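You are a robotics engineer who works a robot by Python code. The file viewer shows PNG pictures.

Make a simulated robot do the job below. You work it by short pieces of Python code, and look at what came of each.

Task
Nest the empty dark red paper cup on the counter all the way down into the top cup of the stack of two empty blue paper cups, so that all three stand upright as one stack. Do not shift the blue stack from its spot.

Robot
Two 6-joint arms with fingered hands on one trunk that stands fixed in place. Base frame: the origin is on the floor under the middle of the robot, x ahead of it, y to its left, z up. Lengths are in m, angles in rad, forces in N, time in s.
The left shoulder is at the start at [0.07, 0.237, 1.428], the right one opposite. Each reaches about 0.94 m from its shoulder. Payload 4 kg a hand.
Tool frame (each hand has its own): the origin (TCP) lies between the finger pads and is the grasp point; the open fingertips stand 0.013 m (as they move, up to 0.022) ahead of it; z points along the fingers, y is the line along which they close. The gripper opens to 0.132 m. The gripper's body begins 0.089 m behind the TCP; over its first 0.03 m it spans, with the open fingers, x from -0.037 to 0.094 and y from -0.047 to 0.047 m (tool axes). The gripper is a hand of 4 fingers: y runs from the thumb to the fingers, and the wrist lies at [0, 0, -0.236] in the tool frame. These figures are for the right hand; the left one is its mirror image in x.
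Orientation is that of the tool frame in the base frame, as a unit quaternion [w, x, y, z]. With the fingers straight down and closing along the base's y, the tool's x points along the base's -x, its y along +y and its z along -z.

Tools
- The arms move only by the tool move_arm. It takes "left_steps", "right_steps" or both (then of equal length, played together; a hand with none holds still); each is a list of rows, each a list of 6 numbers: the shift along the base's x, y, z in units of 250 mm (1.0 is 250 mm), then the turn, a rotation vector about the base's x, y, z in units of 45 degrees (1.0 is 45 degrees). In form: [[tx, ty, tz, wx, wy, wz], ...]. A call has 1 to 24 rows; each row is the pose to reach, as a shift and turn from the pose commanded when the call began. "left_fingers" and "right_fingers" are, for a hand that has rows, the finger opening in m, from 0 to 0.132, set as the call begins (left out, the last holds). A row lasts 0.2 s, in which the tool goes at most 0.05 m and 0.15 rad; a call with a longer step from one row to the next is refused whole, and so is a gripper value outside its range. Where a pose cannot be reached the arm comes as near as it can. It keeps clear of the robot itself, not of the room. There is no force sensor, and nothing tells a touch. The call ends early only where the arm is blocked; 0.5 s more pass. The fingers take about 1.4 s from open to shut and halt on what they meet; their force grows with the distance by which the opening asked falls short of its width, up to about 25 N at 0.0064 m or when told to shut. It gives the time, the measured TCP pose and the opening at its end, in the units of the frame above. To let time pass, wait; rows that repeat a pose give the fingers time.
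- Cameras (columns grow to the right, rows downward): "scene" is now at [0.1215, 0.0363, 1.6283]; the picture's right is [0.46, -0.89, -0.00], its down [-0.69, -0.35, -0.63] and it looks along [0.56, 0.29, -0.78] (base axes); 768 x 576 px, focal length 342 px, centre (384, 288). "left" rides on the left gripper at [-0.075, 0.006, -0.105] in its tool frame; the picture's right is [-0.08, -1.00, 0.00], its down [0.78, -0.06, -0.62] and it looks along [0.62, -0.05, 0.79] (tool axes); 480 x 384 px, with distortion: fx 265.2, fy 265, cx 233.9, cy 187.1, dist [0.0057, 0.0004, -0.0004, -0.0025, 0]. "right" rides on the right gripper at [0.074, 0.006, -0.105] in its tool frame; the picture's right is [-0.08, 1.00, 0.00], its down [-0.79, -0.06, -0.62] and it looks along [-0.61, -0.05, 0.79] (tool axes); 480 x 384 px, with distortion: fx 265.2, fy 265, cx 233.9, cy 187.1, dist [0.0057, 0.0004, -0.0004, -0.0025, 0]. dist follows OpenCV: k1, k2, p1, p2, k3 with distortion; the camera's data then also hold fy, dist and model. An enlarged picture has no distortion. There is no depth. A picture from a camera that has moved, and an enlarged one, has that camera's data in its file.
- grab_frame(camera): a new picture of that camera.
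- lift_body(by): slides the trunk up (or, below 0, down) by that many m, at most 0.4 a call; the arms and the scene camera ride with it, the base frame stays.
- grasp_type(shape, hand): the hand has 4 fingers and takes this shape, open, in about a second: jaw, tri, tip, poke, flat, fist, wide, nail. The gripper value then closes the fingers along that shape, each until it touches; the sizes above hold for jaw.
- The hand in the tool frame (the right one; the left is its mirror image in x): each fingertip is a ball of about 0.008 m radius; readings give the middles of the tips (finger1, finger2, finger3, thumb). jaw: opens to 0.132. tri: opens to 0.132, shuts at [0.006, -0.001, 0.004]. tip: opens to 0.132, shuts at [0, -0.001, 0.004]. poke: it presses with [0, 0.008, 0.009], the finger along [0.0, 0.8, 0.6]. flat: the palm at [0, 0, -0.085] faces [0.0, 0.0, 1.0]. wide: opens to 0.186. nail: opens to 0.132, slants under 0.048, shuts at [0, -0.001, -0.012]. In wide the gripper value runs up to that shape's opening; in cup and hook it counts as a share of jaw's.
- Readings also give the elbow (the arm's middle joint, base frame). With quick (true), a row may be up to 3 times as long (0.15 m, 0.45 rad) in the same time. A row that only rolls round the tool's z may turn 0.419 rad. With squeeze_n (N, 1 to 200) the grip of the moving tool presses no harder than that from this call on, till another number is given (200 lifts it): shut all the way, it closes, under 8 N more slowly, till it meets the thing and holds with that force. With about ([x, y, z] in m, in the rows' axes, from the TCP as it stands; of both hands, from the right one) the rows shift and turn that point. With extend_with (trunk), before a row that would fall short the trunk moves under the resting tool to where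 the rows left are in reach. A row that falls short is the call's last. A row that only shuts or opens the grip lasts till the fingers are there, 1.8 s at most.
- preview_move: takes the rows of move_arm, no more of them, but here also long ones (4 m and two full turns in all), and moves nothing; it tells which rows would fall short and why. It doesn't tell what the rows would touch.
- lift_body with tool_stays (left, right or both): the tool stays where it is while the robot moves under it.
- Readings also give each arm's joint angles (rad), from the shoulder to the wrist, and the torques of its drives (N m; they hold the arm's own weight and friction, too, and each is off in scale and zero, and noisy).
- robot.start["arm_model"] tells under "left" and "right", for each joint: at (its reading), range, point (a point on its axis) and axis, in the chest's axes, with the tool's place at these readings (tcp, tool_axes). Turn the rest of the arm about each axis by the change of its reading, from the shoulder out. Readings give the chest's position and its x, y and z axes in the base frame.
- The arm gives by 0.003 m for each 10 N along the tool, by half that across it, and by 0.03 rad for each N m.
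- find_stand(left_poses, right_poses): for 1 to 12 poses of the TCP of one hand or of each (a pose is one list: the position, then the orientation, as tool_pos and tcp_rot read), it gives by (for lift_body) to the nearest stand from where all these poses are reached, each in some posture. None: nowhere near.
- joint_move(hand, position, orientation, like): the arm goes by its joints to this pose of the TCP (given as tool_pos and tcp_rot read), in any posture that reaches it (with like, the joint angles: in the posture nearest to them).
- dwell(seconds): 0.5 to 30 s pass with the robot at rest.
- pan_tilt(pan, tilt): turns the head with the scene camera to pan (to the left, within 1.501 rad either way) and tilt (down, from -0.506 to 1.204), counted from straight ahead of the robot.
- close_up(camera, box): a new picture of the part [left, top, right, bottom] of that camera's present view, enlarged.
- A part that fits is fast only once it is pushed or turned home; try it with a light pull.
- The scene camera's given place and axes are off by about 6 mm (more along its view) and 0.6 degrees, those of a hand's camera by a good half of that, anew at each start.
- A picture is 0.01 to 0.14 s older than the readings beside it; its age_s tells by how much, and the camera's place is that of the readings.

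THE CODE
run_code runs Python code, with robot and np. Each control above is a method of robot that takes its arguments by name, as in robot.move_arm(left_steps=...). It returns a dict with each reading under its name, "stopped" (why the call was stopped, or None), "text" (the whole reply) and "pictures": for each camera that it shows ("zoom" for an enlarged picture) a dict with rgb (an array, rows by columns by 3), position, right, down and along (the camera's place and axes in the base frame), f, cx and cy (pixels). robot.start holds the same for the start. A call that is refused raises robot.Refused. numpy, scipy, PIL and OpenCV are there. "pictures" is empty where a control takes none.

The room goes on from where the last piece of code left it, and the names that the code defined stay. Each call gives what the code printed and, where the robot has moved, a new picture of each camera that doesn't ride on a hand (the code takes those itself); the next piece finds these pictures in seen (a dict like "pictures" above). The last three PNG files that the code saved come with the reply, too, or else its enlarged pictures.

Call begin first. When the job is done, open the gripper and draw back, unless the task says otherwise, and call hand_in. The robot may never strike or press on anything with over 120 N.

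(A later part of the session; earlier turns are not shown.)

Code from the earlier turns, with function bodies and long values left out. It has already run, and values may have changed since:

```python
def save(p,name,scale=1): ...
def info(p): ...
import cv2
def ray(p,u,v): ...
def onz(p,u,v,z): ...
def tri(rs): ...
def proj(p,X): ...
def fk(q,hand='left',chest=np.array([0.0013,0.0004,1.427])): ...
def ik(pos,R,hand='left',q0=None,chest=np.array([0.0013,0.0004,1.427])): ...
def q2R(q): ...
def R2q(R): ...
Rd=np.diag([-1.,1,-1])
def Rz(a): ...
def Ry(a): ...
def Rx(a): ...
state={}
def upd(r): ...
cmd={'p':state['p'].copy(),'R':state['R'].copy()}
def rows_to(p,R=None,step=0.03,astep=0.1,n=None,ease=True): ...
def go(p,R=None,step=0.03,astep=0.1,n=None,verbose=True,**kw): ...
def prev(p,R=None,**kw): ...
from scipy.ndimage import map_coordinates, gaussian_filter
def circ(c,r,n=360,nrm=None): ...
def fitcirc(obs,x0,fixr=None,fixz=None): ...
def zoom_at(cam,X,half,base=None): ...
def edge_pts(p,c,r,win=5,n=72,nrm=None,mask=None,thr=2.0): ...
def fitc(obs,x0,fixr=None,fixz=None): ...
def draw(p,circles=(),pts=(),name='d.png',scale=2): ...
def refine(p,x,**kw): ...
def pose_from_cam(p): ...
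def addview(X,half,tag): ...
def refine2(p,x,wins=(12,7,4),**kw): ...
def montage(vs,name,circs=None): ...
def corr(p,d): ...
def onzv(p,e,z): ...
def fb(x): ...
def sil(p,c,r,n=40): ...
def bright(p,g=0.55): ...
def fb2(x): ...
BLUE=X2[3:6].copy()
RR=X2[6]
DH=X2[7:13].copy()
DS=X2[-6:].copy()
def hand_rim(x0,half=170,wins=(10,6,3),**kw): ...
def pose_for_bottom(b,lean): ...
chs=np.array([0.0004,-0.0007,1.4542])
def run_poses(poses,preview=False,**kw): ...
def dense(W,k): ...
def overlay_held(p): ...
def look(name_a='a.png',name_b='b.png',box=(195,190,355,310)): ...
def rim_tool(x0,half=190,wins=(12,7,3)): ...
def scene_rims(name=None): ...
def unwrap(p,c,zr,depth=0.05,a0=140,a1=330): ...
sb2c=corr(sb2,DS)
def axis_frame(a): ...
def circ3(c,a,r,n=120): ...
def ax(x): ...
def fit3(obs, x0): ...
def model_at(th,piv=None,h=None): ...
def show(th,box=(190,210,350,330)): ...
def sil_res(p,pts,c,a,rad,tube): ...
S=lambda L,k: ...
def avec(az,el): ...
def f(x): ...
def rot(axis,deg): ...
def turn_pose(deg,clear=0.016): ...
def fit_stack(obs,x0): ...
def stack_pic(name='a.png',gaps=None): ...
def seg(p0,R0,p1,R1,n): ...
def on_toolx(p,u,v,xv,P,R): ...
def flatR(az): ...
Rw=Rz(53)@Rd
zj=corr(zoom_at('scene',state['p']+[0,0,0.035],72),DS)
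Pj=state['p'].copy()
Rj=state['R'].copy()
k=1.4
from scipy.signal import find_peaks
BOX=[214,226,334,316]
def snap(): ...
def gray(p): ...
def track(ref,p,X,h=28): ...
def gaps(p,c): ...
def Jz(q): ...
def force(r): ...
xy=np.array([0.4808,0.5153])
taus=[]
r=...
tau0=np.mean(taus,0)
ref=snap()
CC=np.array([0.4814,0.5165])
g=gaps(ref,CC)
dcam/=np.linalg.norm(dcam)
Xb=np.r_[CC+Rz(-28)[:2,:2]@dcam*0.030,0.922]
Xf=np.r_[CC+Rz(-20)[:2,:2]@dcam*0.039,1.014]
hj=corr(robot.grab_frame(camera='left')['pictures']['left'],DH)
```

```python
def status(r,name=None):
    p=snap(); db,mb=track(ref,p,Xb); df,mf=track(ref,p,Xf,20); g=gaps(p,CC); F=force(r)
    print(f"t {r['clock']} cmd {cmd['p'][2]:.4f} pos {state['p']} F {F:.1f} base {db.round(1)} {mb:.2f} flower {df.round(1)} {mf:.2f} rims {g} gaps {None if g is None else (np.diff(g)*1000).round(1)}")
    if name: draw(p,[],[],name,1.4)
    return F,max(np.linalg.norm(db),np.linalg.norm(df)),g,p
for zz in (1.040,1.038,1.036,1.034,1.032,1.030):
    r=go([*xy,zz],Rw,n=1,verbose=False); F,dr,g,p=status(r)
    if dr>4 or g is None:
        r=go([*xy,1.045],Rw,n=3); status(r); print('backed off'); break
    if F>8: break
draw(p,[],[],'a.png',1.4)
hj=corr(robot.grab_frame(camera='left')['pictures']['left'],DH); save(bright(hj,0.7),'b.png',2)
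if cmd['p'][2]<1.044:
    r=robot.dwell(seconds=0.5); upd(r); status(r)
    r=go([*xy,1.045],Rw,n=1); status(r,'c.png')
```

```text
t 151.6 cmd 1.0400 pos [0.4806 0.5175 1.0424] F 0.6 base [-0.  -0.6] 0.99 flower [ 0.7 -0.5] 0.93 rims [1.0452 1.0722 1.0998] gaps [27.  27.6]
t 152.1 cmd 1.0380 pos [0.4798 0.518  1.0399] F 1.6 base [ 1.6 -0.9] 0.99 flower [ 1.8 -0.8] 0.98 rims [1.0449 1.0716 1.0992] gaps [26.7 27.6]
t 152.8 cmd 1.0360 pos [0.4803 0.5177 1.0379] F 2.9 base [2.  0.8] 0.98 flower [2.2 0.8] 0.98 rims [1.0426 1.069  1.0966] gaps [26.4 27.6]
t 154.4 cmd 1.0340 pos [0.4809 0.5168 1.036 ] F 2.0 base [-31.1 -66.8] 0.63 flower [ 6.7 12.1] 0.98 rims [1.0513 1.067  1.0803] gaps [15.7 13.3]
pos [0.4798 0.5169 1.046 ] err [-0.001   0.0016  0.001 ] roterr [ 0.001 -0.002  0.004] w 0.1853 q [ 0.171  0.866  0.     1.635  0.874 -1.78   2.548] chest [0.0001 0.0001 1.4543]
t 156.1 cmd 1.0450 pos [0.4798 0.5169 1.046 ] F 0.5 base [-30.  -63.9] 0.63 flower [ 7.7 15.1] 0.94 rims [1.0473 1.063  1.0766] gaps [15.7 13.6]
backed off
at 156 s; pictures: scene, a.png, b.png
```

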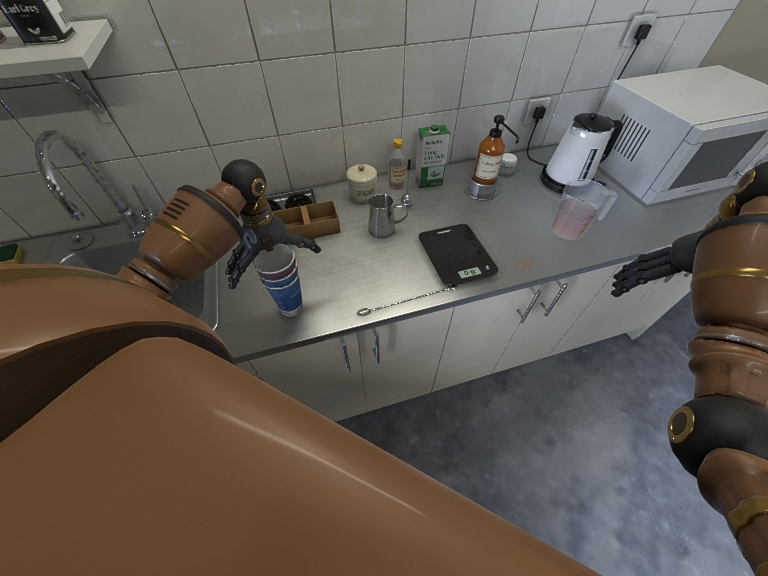

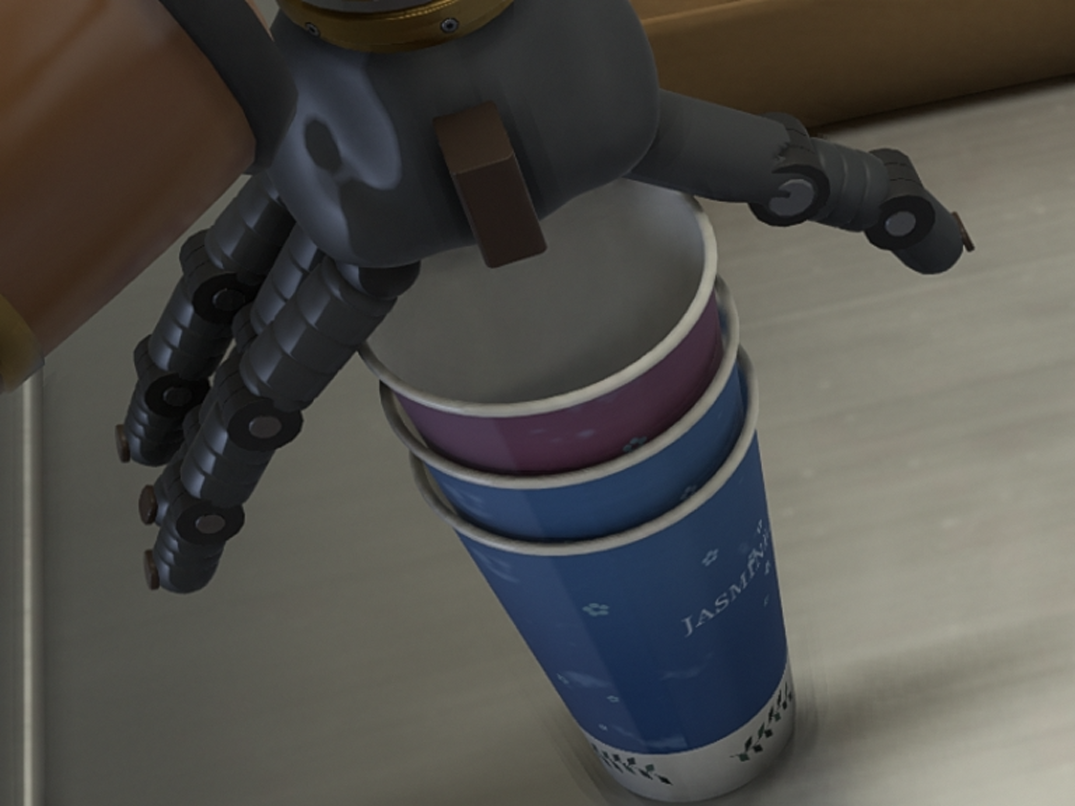

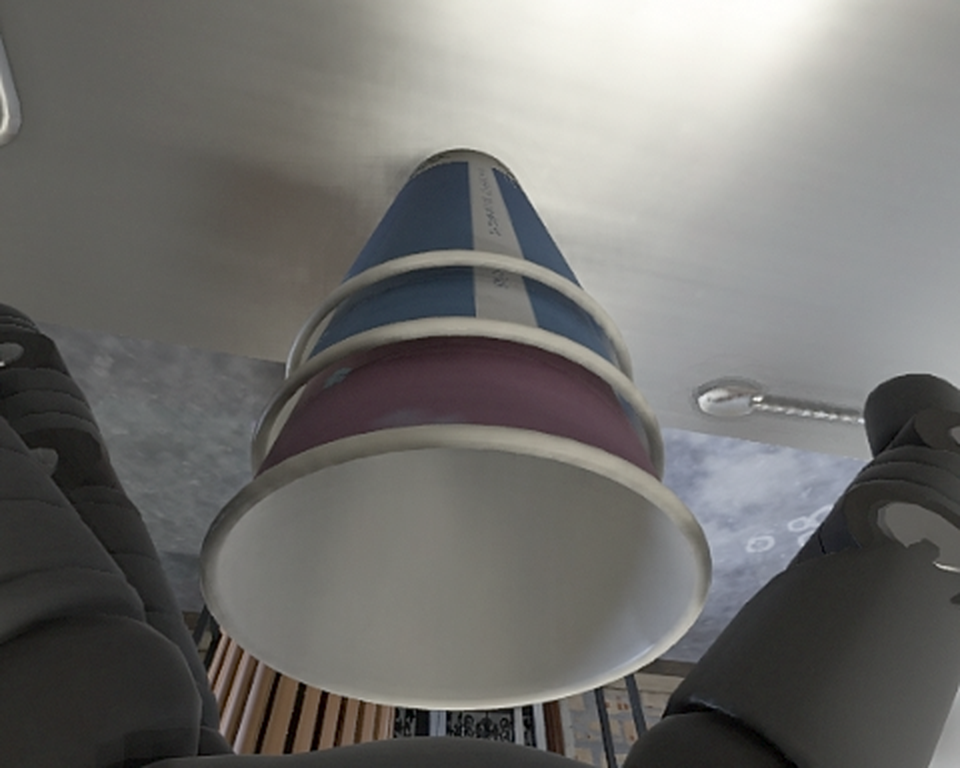

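```python
r=go([0.468,0.497,1.05],Rw,step=0.008)
r=go([0.468,0.497,1.12],Rw,step=0.02)
z,e,x,t=rim_tool([0.468,0.498,1.099],half=170,wins=(20,12,7,3)); draw(z,[circ(x[:3],RR,90)],e,'b.png')
p=snap(); g=gaps(p,x[:2]); print(g,np.diff(g)); draw(p,[circ([0.4808,0.5217,0.9105],0.029,40)],[],'a.png',1.4)
hj=corr(robot.grab_frame(camera='left')['pictures']['left'],DH); Pj=state['p'].copy(); Rj=state['R'].copy()
for nm,pts in dict(top_grip=[(18,318),(171,223),(855,492),(717,368)],w088=[(2,320),(116,223),(855,492),(733,372)],w066=[(24,320),(157,224),(845,485),(710,365)]).items():
    print(nm,[on_toolx(hj,u/2,v/2,xv,Pj,Rj)[1:] for (u,v),xv in zip(pts,(-0.032,-0.031,-0.0105,-0.010))])
```

```text
pos [0.4697 0.4994 1.0513] err [0.0017 0.0024 0.0013] roterr [ 0.001 -0.002  0.004] w 0.1853 q [ 0.122  0.887  0.     1.721  0.906 -1.784  2.618] chest [0.0002 0.0001 1.4543]
pos [0.4673 0.4997 1.1218] err [-0.0007  0.0027  0.0018] roterr [ 0.002 -0.004  0.004] w 0.1853 q [ 0.194  0.991  0.     1.796  1.038 -1.88   2.695] chest [0.0001 0.     1.4543]
rim [0.4692 0.4983 1.0978 0.045 ] 0.0001 72 in tool [-0.0003 -0.0009  0.0214] tool by cam [0.4682 0.4985 1.1192]
[1.0444 1.0711 1.0992] [0.0267 0.0281]
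top_grip [array([ 0.0545, -0.0443]), array([ 0.0507, -0.0104]), array([-0.0641, -0.0474]), array([-0.0544, -0.0154])]
w088 [array([ 0.056 , -0.0449]), array([ 0.0593, -0.012 ]), array([-0.0641, -0.0474]), array([-0.0573, -0.0164])]
w066 [array([ 0.0536, -0.0447]), array([ 0.0528, -0.0112]), array([-0.0633, -0.046 ]), array([-0.0533, -0.0144])]
at 158 s; pictures: scene, b.png, a.png
```

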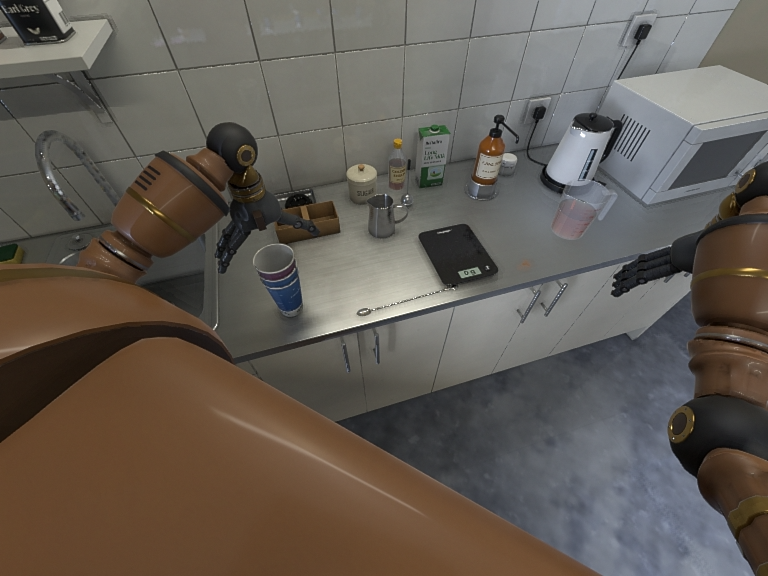

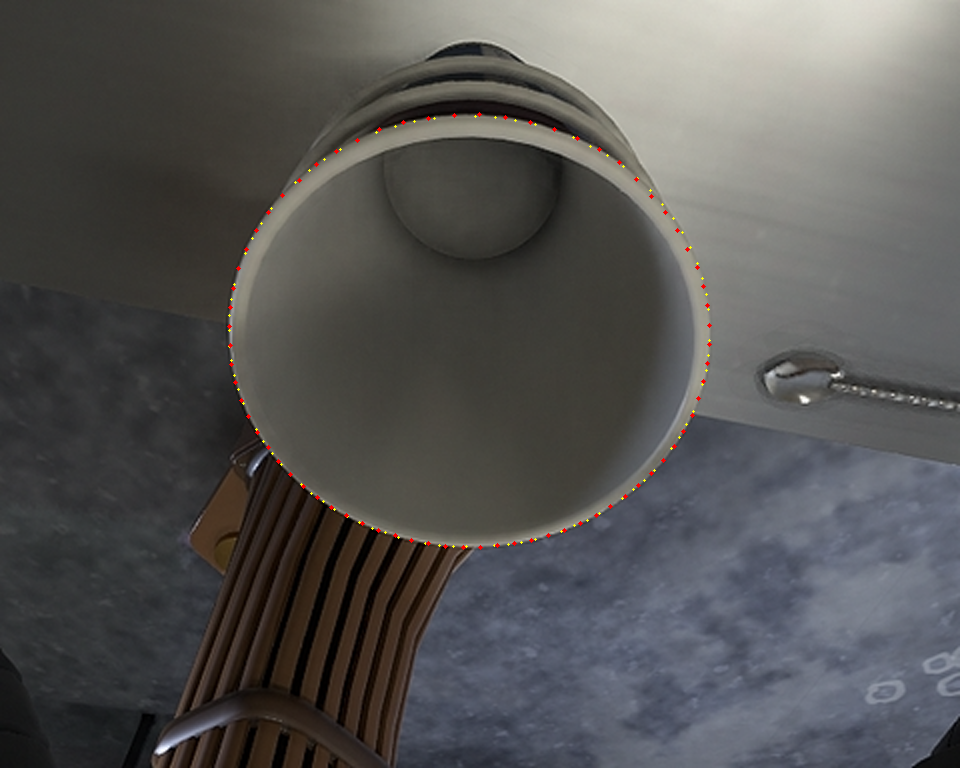

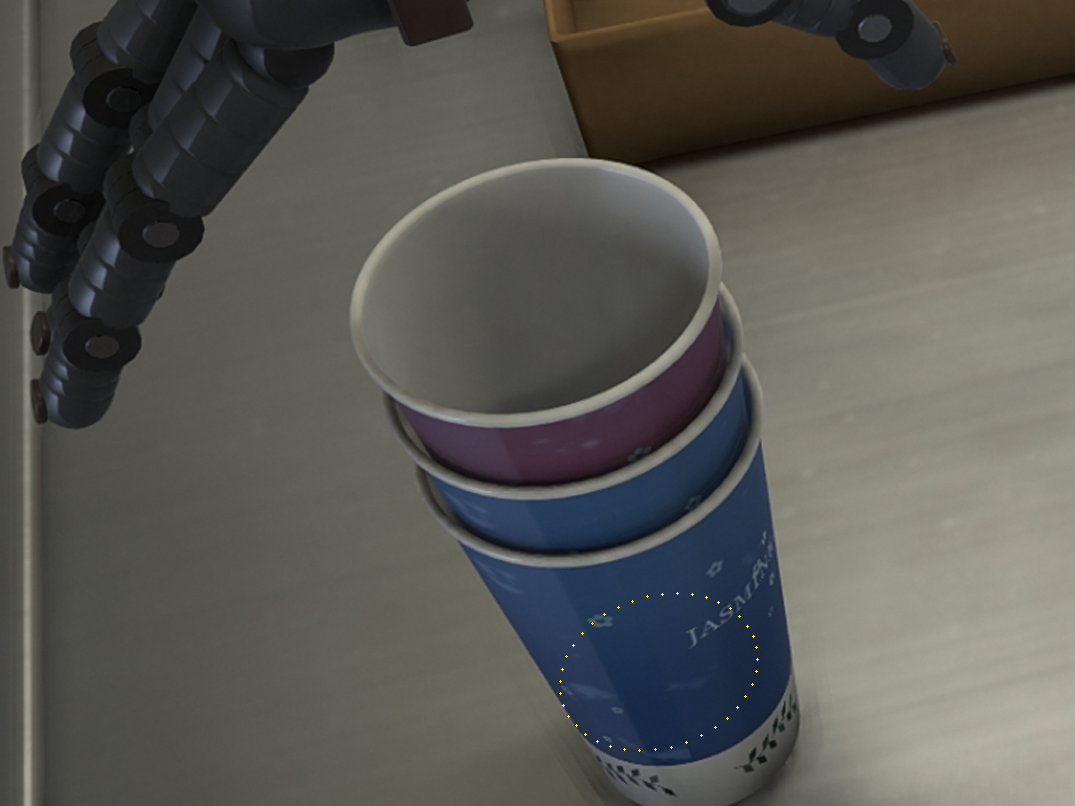

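```python
r=go([0.4667,0.498,1.135],Rw,n=2)
r=robot.grasp_type(shape='jaw',hand='left'); upd(r); print(r['left_fingertips'])
r=go([0.4667,0.498,1.10],Rw,step=0.012,left_fingers=0.125)
z,e,x,t=rim_tool([0.4688,0.4983,1.099])
if np.hypot(t[0],t[1]+0.003)<0.004:
    r=go([0.4667,0.498,1.052],Rw,step=0.008); print(r['left_fingertips'])
    BOX=[214,230,340,324]
    p=snap(); draw(p,[],[],'c.png',1.4)
    r=go(cmd['p'],n=2,left_fingers=0.105,squeeze_n=2.5); print(r['left_fingertips'])
    p=snap(); draw(p,[],[],'a.png',1.4)
    hj=corr(robot.grab_frame(camera='left')['pictures']['left'],DH); save(bright(hj,0.7),'b.png',2)
```

```text
pos [0.4655 0.4988 1.1349] err [-0.0012  0.0008 -0.0001] roterr [ 0.002 -0.004  0.004] w 0.1853 q [ 0.202  1.023  0.     1.812  1.077 -1.89   2.714] chest [-0.0001  0.0001  1.4543]
[[-0.023, 0.0754, 0.0045], [-0.0001, 0.074, 0.0047], [0.0234, 0.075, 0.0048], [-0.0001, -0.0782, 0.0026]]
pos [0.4669 0.4985 1.1007] err [0.0002 0.0005 0.0007] roterr [ 0.001 -0.002  0.004] w 0.1265 q [ 0.159  0.974  0.     1.784  1.012 -1.845  2.681] chest [0.0002 0.0001 1.4543]
rim [0.4694 0.4984 1.099  0.045 ] 0.00012 70 in tool [-0.0012 -0.0026  0.0014] tool by cam [0.4666 0.499  1.1004]
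pos [0.4661 0.4999 1.0524] err [-0.0006  0.0019  0.0004] roterr [ 0.003 -0.001  0.004] w 0.1244 q [ 0.117  0.895  0.     1.728  0.915 -1.784  2.625] chest [0.0004 0.     1.4543]
[[-0.023, 0.0701, 0.0048], [0.0001, 0.0702, 0.0047], [0.0225, 0.0699, 0.0043], [0.0002, -0.0728, 0.0042]]
pos [0.4659 0.5001 1.0527] err [-0.0008  0.0021  0.0007] roterr [ 0.001 -0.002  0.004] w 0.1058 q [ 0.117  0.897  0.     1.73   0.916 -1.784  2.625] chest [0.0002 0.0001 1.4543]
[[-0.0234, 0.0611, 0.0053], [0.0001, 0.0598, 0.0052], [0.0233, 0.0609, 0.0051], [0.0009, -0.0618, 0.0038]]
at 165 s; pictures: scene, c.png, a.png, b.png
```

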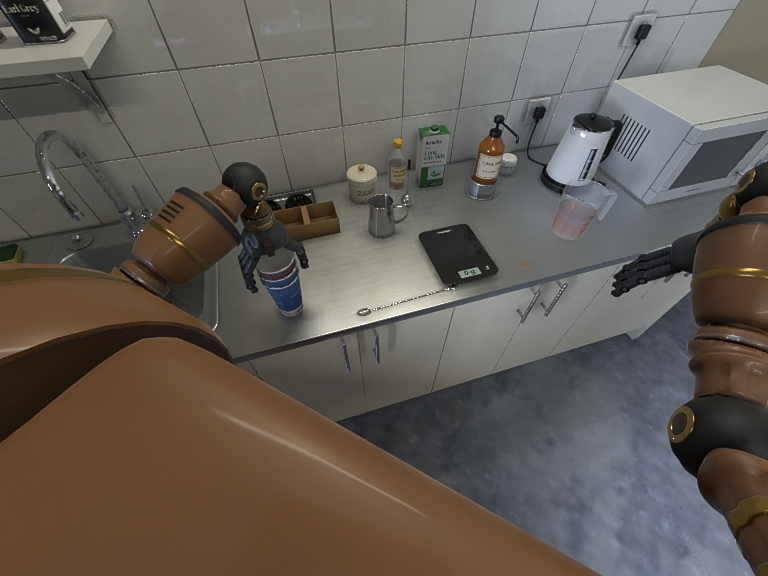

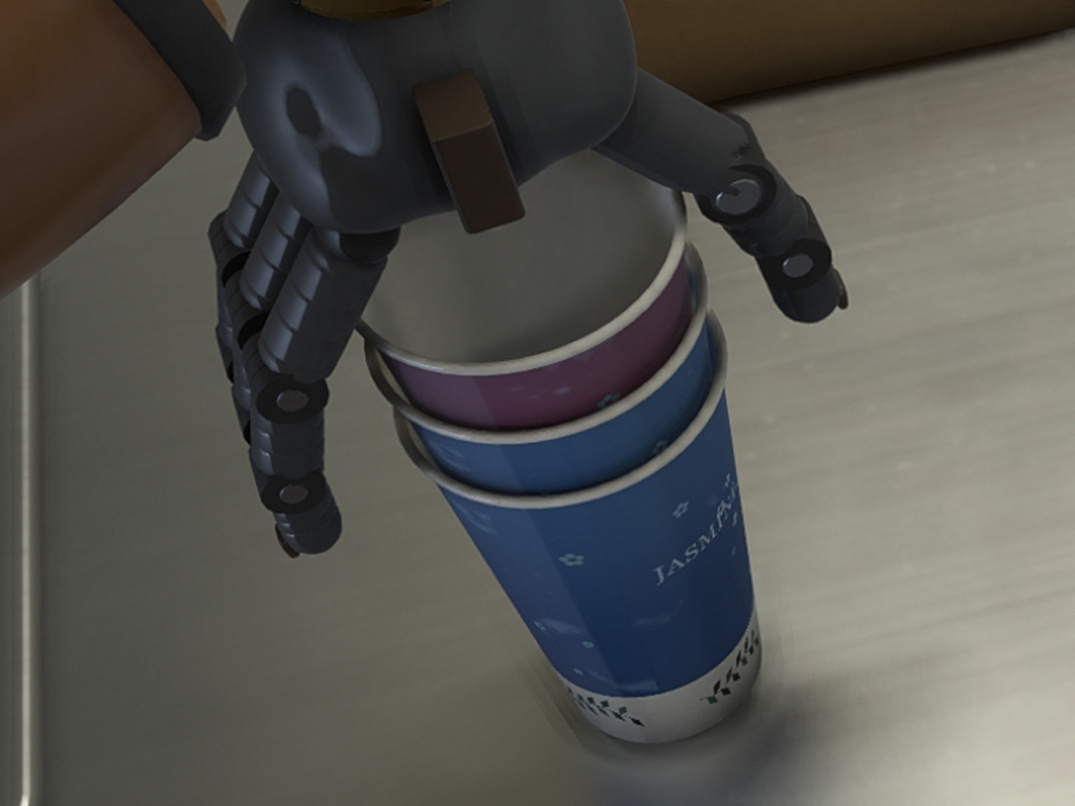

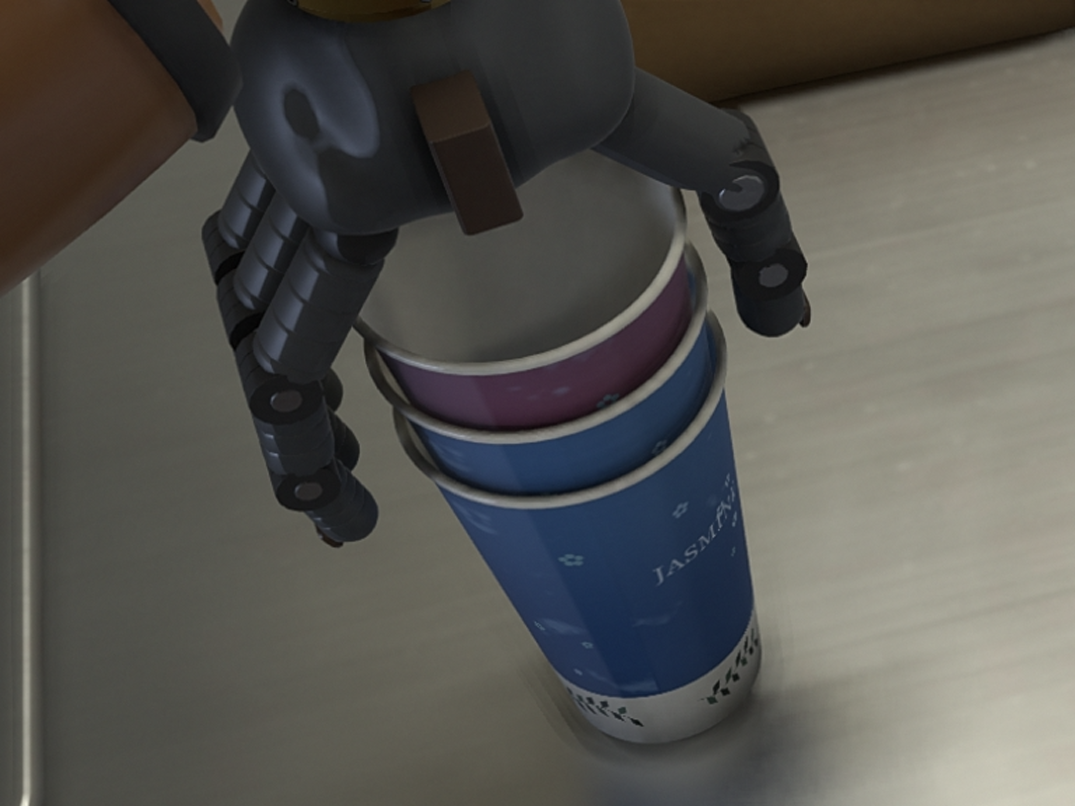

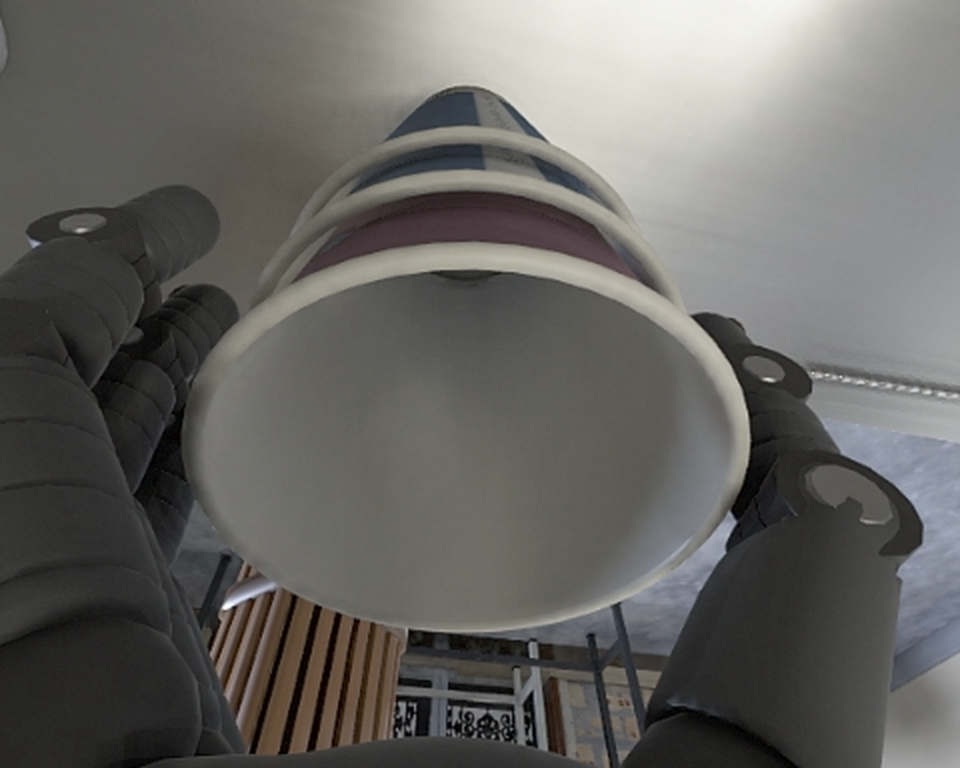

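```python
r=go([0.4667,0.498,1.0505],Rw,n=1)
r=go(cmd['p'],n=1,left_fingers=0.0,squeeze_n=2.5); r=go(cmd['p'],n=3); print(r['left_fingertips'],r['left_joint torques'])
p=snap(); draw(p,[],[],'a.png',1.4); g=gaps(p,np.array([0.4688,0.4983])); print(g,np.diff(g))
hj=corr(robot.grab_frame(camera='left')['pictures']['left'],DH); save(bright(hj,0.7),'b.png',2)
```

```text
pos [0.4668 0.4976 1.0512] err [ 0.0001 -0.0004  0.0007] roterr [ 0.001 -0.002  0.004] w 0.1057 q [ 0.113  0.895  0.     1.73   0.915 -1.78   2.625] chest [0.0003 0.0001 1.4543]
pos [0.4651 0.4984 1.0536] err [-0.0016  0.0004  0.0031] roterr [ 0.002 -0.004  0.004] w 0.076 q [ 0.113  0.895  0.     1.73   0.915 -1.78   2.625] chest [-0.     -0.0002  1.4543]
pos [0.4665 0.4985 1.0518] err [-0.0002  0.0005  0.0013] roterr [ 0.001 -0.002  0.004] w 0.0729 q [ 0.113  0.895  0.     1.73   0.916 -1.78   2.625] chest [0.0002 0.0001 1.4543]
[[-0.0227, 0.0422, 0.0039], [-0.0001, 0.0448, 0.0056], [0.0222, 0.0405, 0.0056], [-0.0005, -0.0505, 0.0036]] [10.6, 16.47, -1.16, 2.2, -0.03, 0.25, -0.44]
[1.0445 1.0717 1.0995] [0.0272 0.0278]
at 167 s; pictures: scene, a.png, b.png
```

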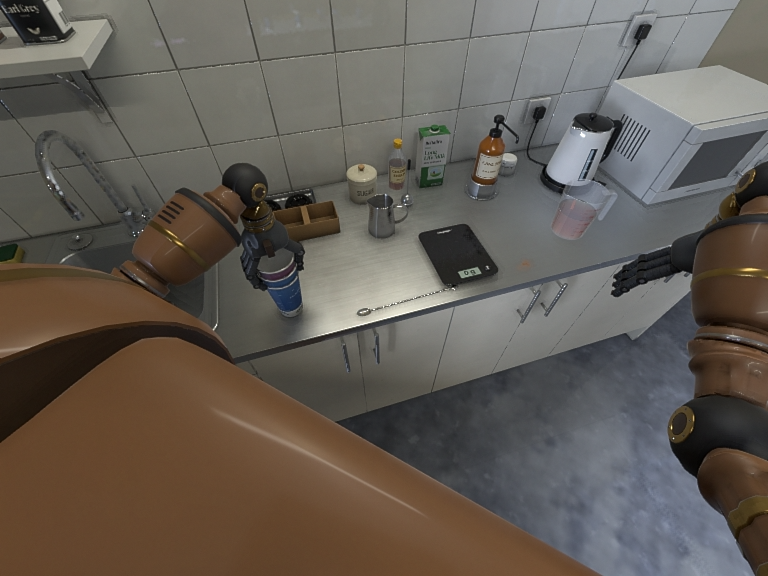

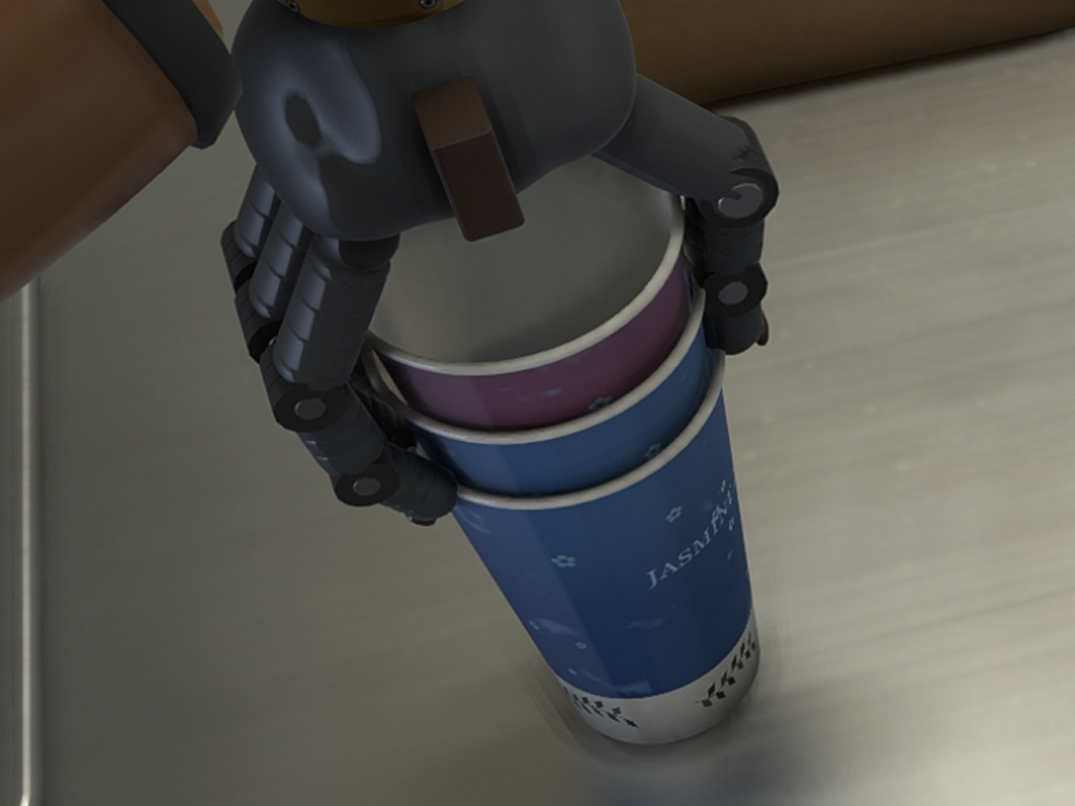

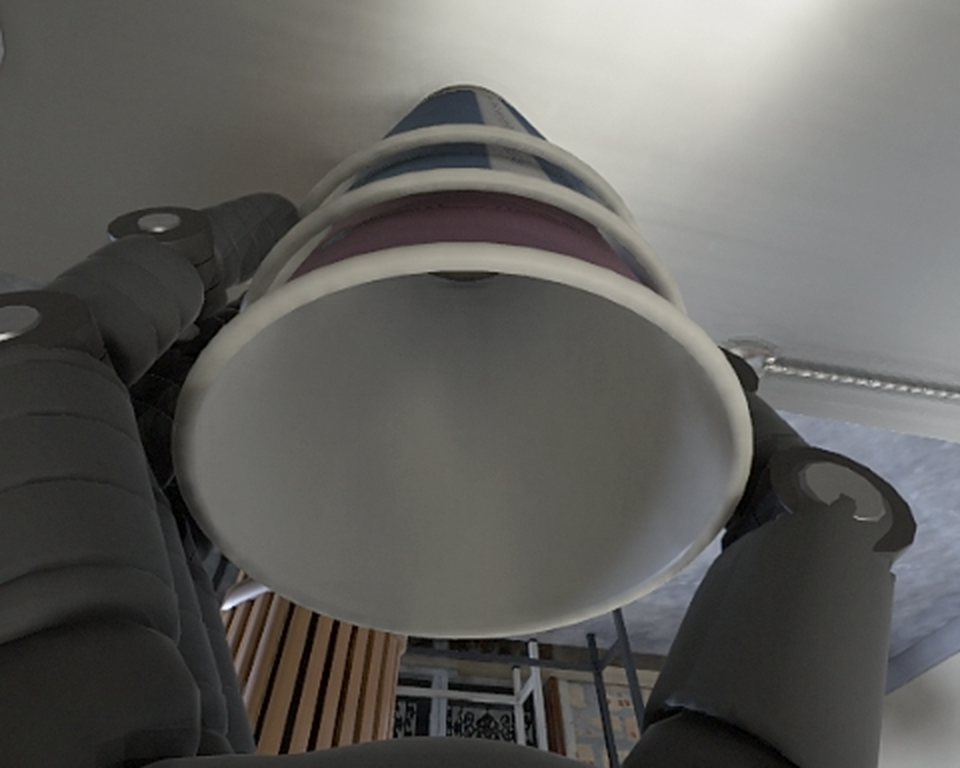

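```python
r=go([0.4667,0.498,1.053],Rw,n=2)
xy=np.array([0.4667+0.0122,0.498+0.0235])
r=go([*xy,1.053],Rw,n=9); p=snap(); draw(p,[circ([0.4808,0.5217,0.9105],0.029,40)],[],'c.png',1.4)
r=go([*xy,1.0505],Rw,n=3); print(r['left_fingertips'],r['left_joint torques'])
BOX=[210,222,336,316]
p=snap(); draw(p,[circ([0.4808,0.5217,0.9105],0.029,40)],[],'a.png',1.4); CC=np.array([0.481,0.5217]); g=gaps(p,CC); print(g,np.diff(g))
hj=corr(robot.grab_frame(camera='left')['pictures']['left'],DH); save(bright(hj,0.7),'b.png',2)
```

```text
pos [0.4656 0.4992 1.0535] err [-0.0011  0.0012  0.0005] roterr [ 0.003 -0.001  0.004] w 0.0729 q [ 0.115  0.899  0.     1.73   0.918 -1.782  2.627] chest [0.0003 0.0003 1.4543]
pos [0.479  0.5228 1.0552] err [0.0001 0.0013 0.0022] roterr [ 0.001 -0.002  0.004] w 0.0727 q [ 0.169  0.895  0.     1.637  0.904 -1.778  2.552] chest [0.0003 0.0002 1.4543]
pos [0.4783 0.5235 1.0527] err [-0.0006  0.002   0.0022] roterr [ 0.004 -0.003  0.004] w 0.0727 q [ 0.171  0.89   0.     1.635  0.897 -1.78   2.55 ] chest [-0.0001 -0.0001  1.4543]
[[-0.0227, 0.0422, 0.0039], [-0.0001, 0.0448, 0.0056], [0.0222, 0.0405, 0.0056], [0.0001, -0.0487, 0.0026]] [11.59, 15.8, -1.2, 2.05, 0.23, 0.53, -0.48]
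[1.0457 1.0738 1.1016] [0.0281 0.0278]
at 171 s; pictures: scene, c.png, a.png, b.png
```

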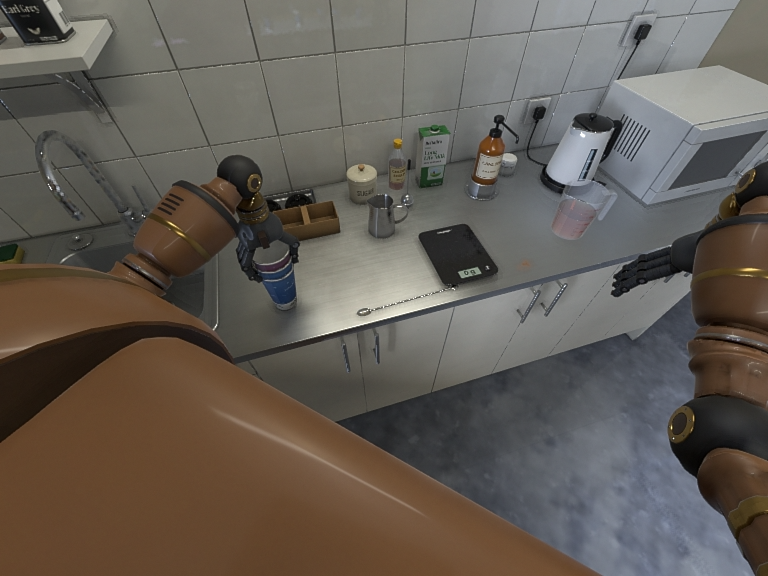

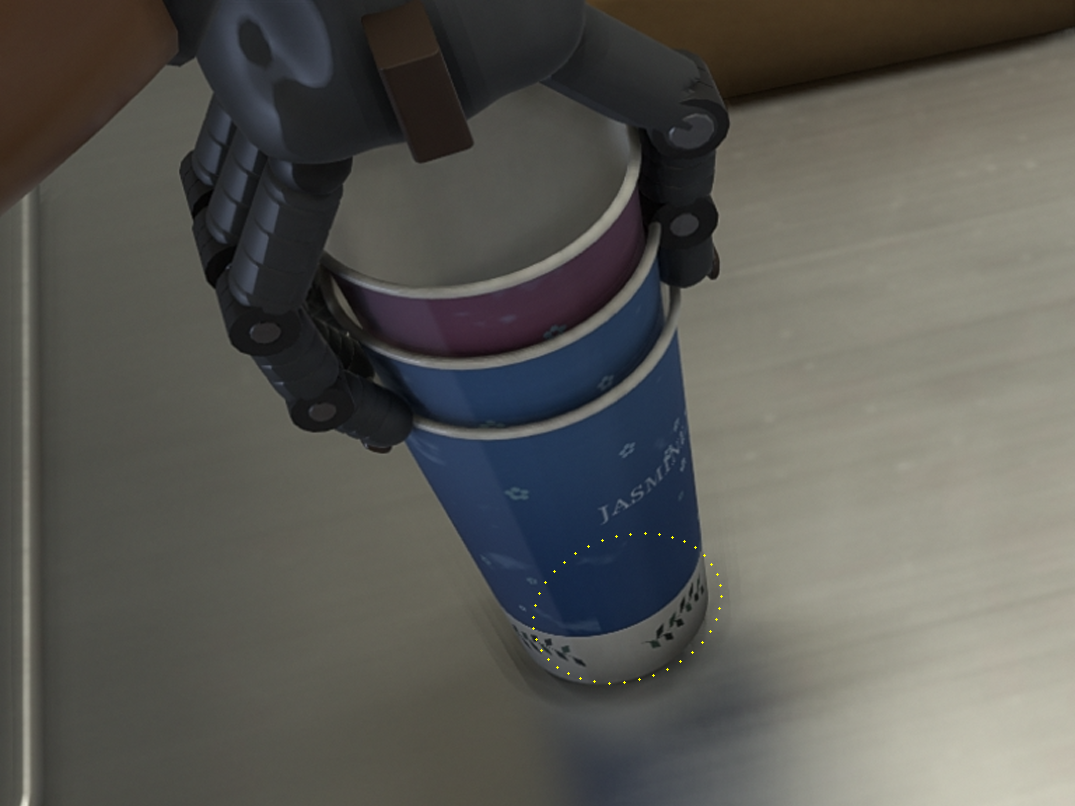

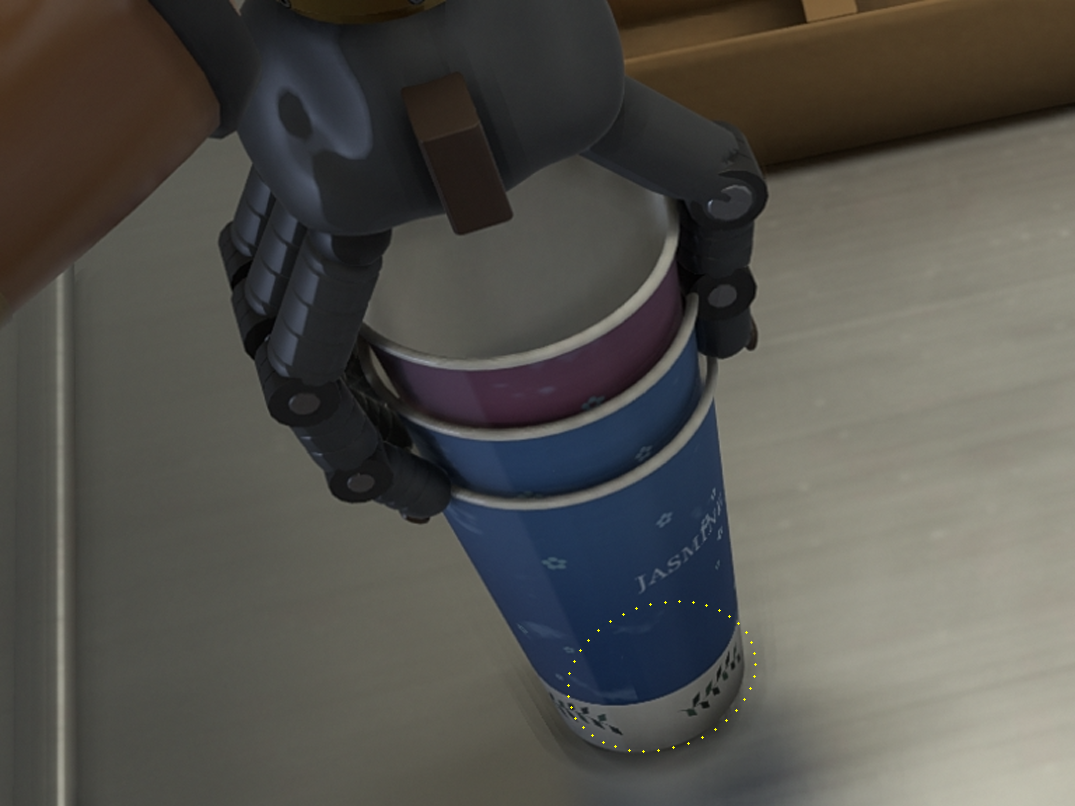

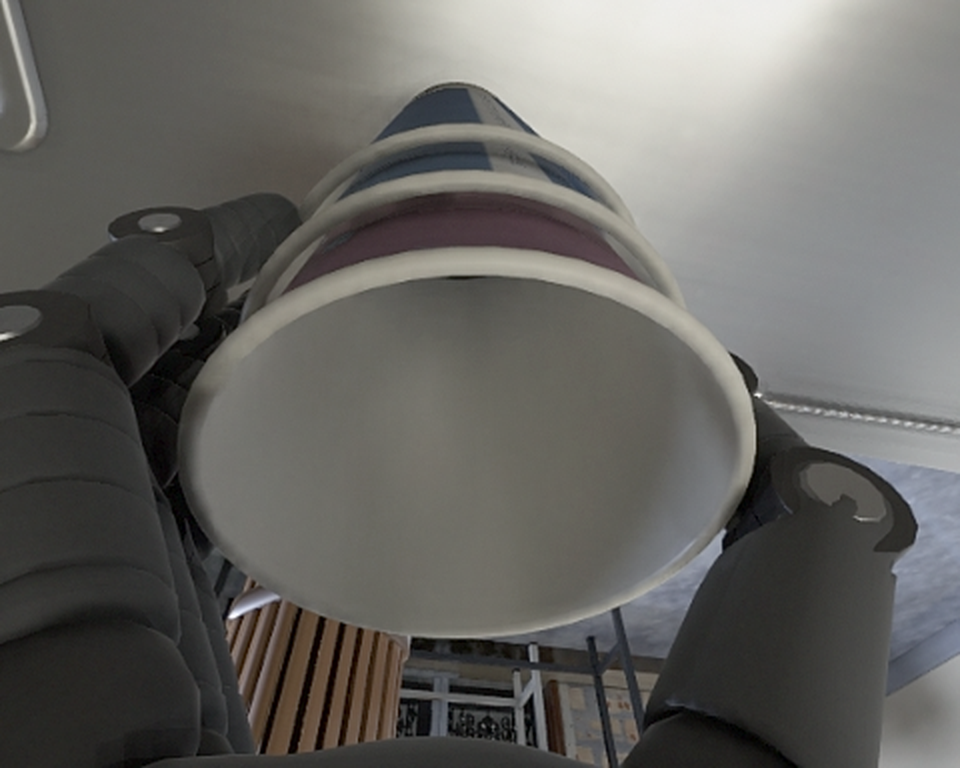

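```python
xy=xy+np.array([0.0008,-0.001])
ref=snap(); dcam=np.array(ref['position'][:2])-CC; dcam/=np.linalg.norm(dcam)
Xb=np.r_[CC+[-0.002,0.002]+Rz(-35)[:2,:2]@dcam*0.030,0.922]; Xf=np.r_[CC+Rz(-25)[:2,:2]@dcam*0.039,1.014]
tau0=np.array([11.8,16.7,2.45])
for zz in (1.0485,1.0465,1.0445,1.0425,1.0405,1.0385,1.0365):
    r=go([*xy,zz],Rw,n=1,verbose=False,squeeze_n=3.5); F,dr,g,p=status(r); print('   ',[t[1] for t in r['left_fingertips']],np.array(r['left_joint torques'])[[0,1,3]])
    if dr>7 or g is None:
        r=go([*xy,1.0505],Rw,n=3); status(r); print('backed off'); break
    if F>7: break
draw(p,[],[],'a.png',1.4)
hj=corr(robot.grab_frame(camera='left')['pictures']['left'],DH); save(bright(hj,0.7),'b.png',2)
```

```text
t 171.7 cmd 1.0485 pos [0.4795 0.5217 1.051 ] F 2.9 base [ 0.1 -0.5] 0.96 flower [ 0.9 -0.4] 0.98 rims [1.0458 1.0732 1.1011] gaps [27.4 27.9]
    [0.0422, 0.0448, 0.0405, -0.0487] [10.83 15.43  1.84]
t 172.4 cmd 1.0465 pos [0.4795 0.522  1.0479] F 0.3 base [ 3.8 -0. ] 0.95 flower [ 1.6 -0. ] 0.97 rims [1.046  1.0729 1.1006] gaps [26.9 27.7]
    [0.0431, 0.0457, 0.0392, -0.0492] [12.38 16.16  2.3 ]
t 173.9 cmd 1.0445 pos [0.4786 0.5219 1.0449] F -0.1 base [10.7 -0.1] 0.86 flower [ 3.6 -0.9] 0.94 rims [1.0483 1.0759 1.1039] gaps [27.6 28. ]
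    [0.0416, 0.0455, 0.0392, -0.0492] [11.27 16.96  2.58]
pos [0.4787 0.5213 1.0542] err [-0.001   0.0008  0.0037] roterr [ 0.001 -0.002  0.004] w 0.0727 q [ 0.171  0.887  0.     1.637  0.895 -1.782  2.552] chest [0.0001 0.0001 1.4543]
t 174.8 cmd 1.0505 pos [0.4787 0.5213 1.0542] F -0.8 base [7.7 1.2] 0.70 flower [ 2.  -4.4] 0.83 rims None gaps None
backed off
at 175 s; pictures: scene, a.png, b.png
```

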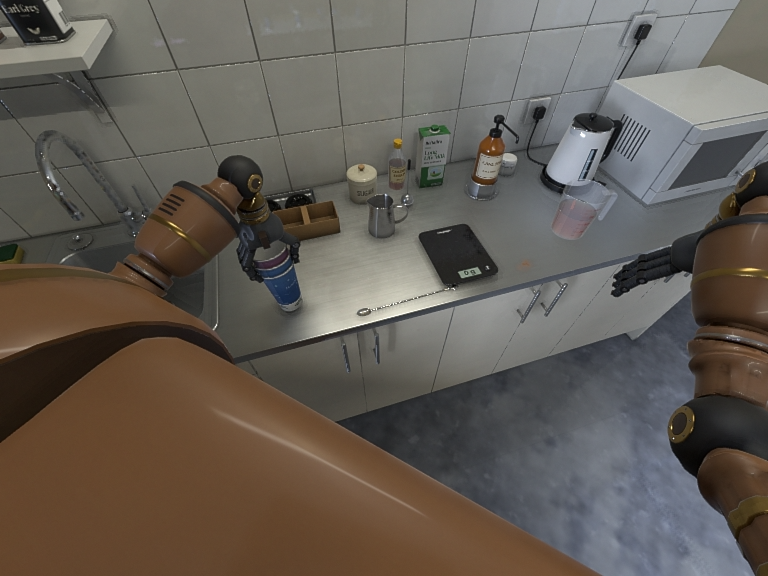

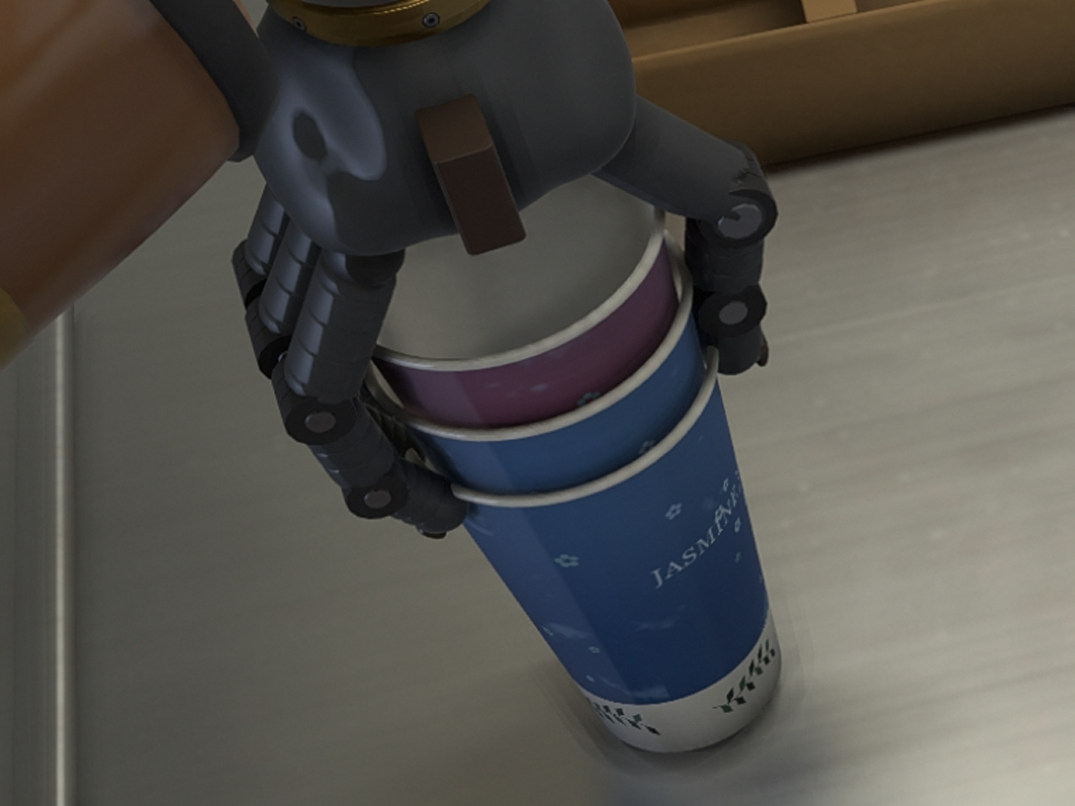

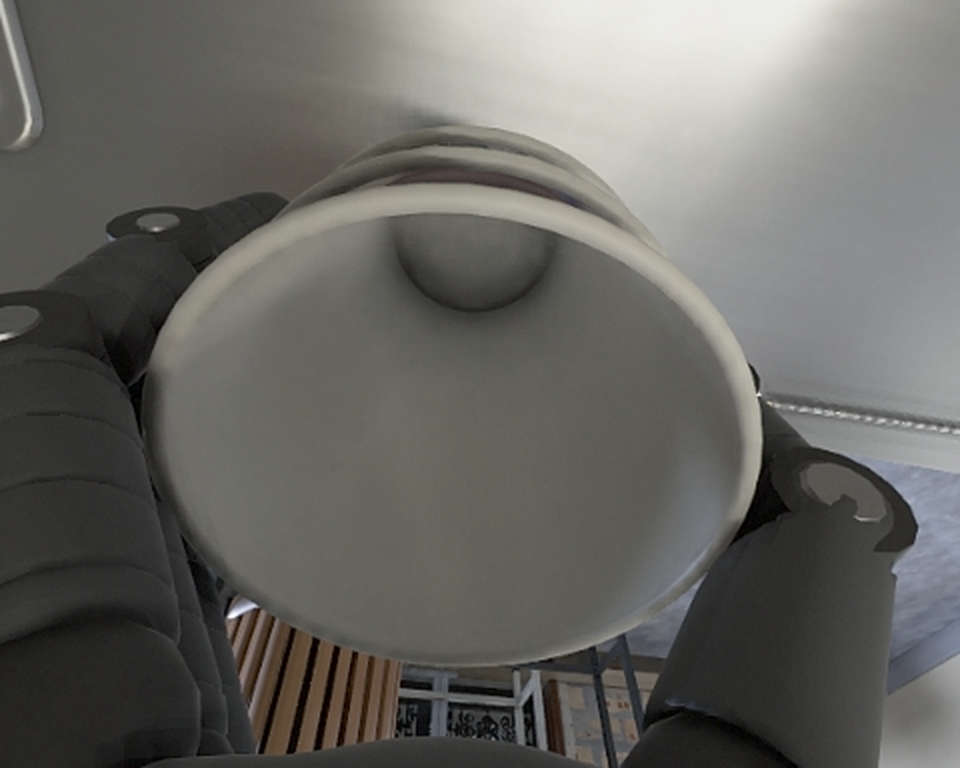

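```python
sU=snap(); draw(sU,[circ([0.4808,0.5217,0.9105],0.029,40)],[],'a.png',1.4)
hU=corr(robot.grab_frame(camera='left')['pictures']['left'],DH); save(bright(hU,0.7),'b.png',2); print(state['r']['left_fingertips'])
```

```text
[[-0.0226, 0.0416, 0.0051], [0.0, 0.0455, 0.0062], [0.0229, 0.0374, 0.0053], [-0.0006, -0.0492, 0.004]]
at 175 s; pictures: a.png, b.png
```

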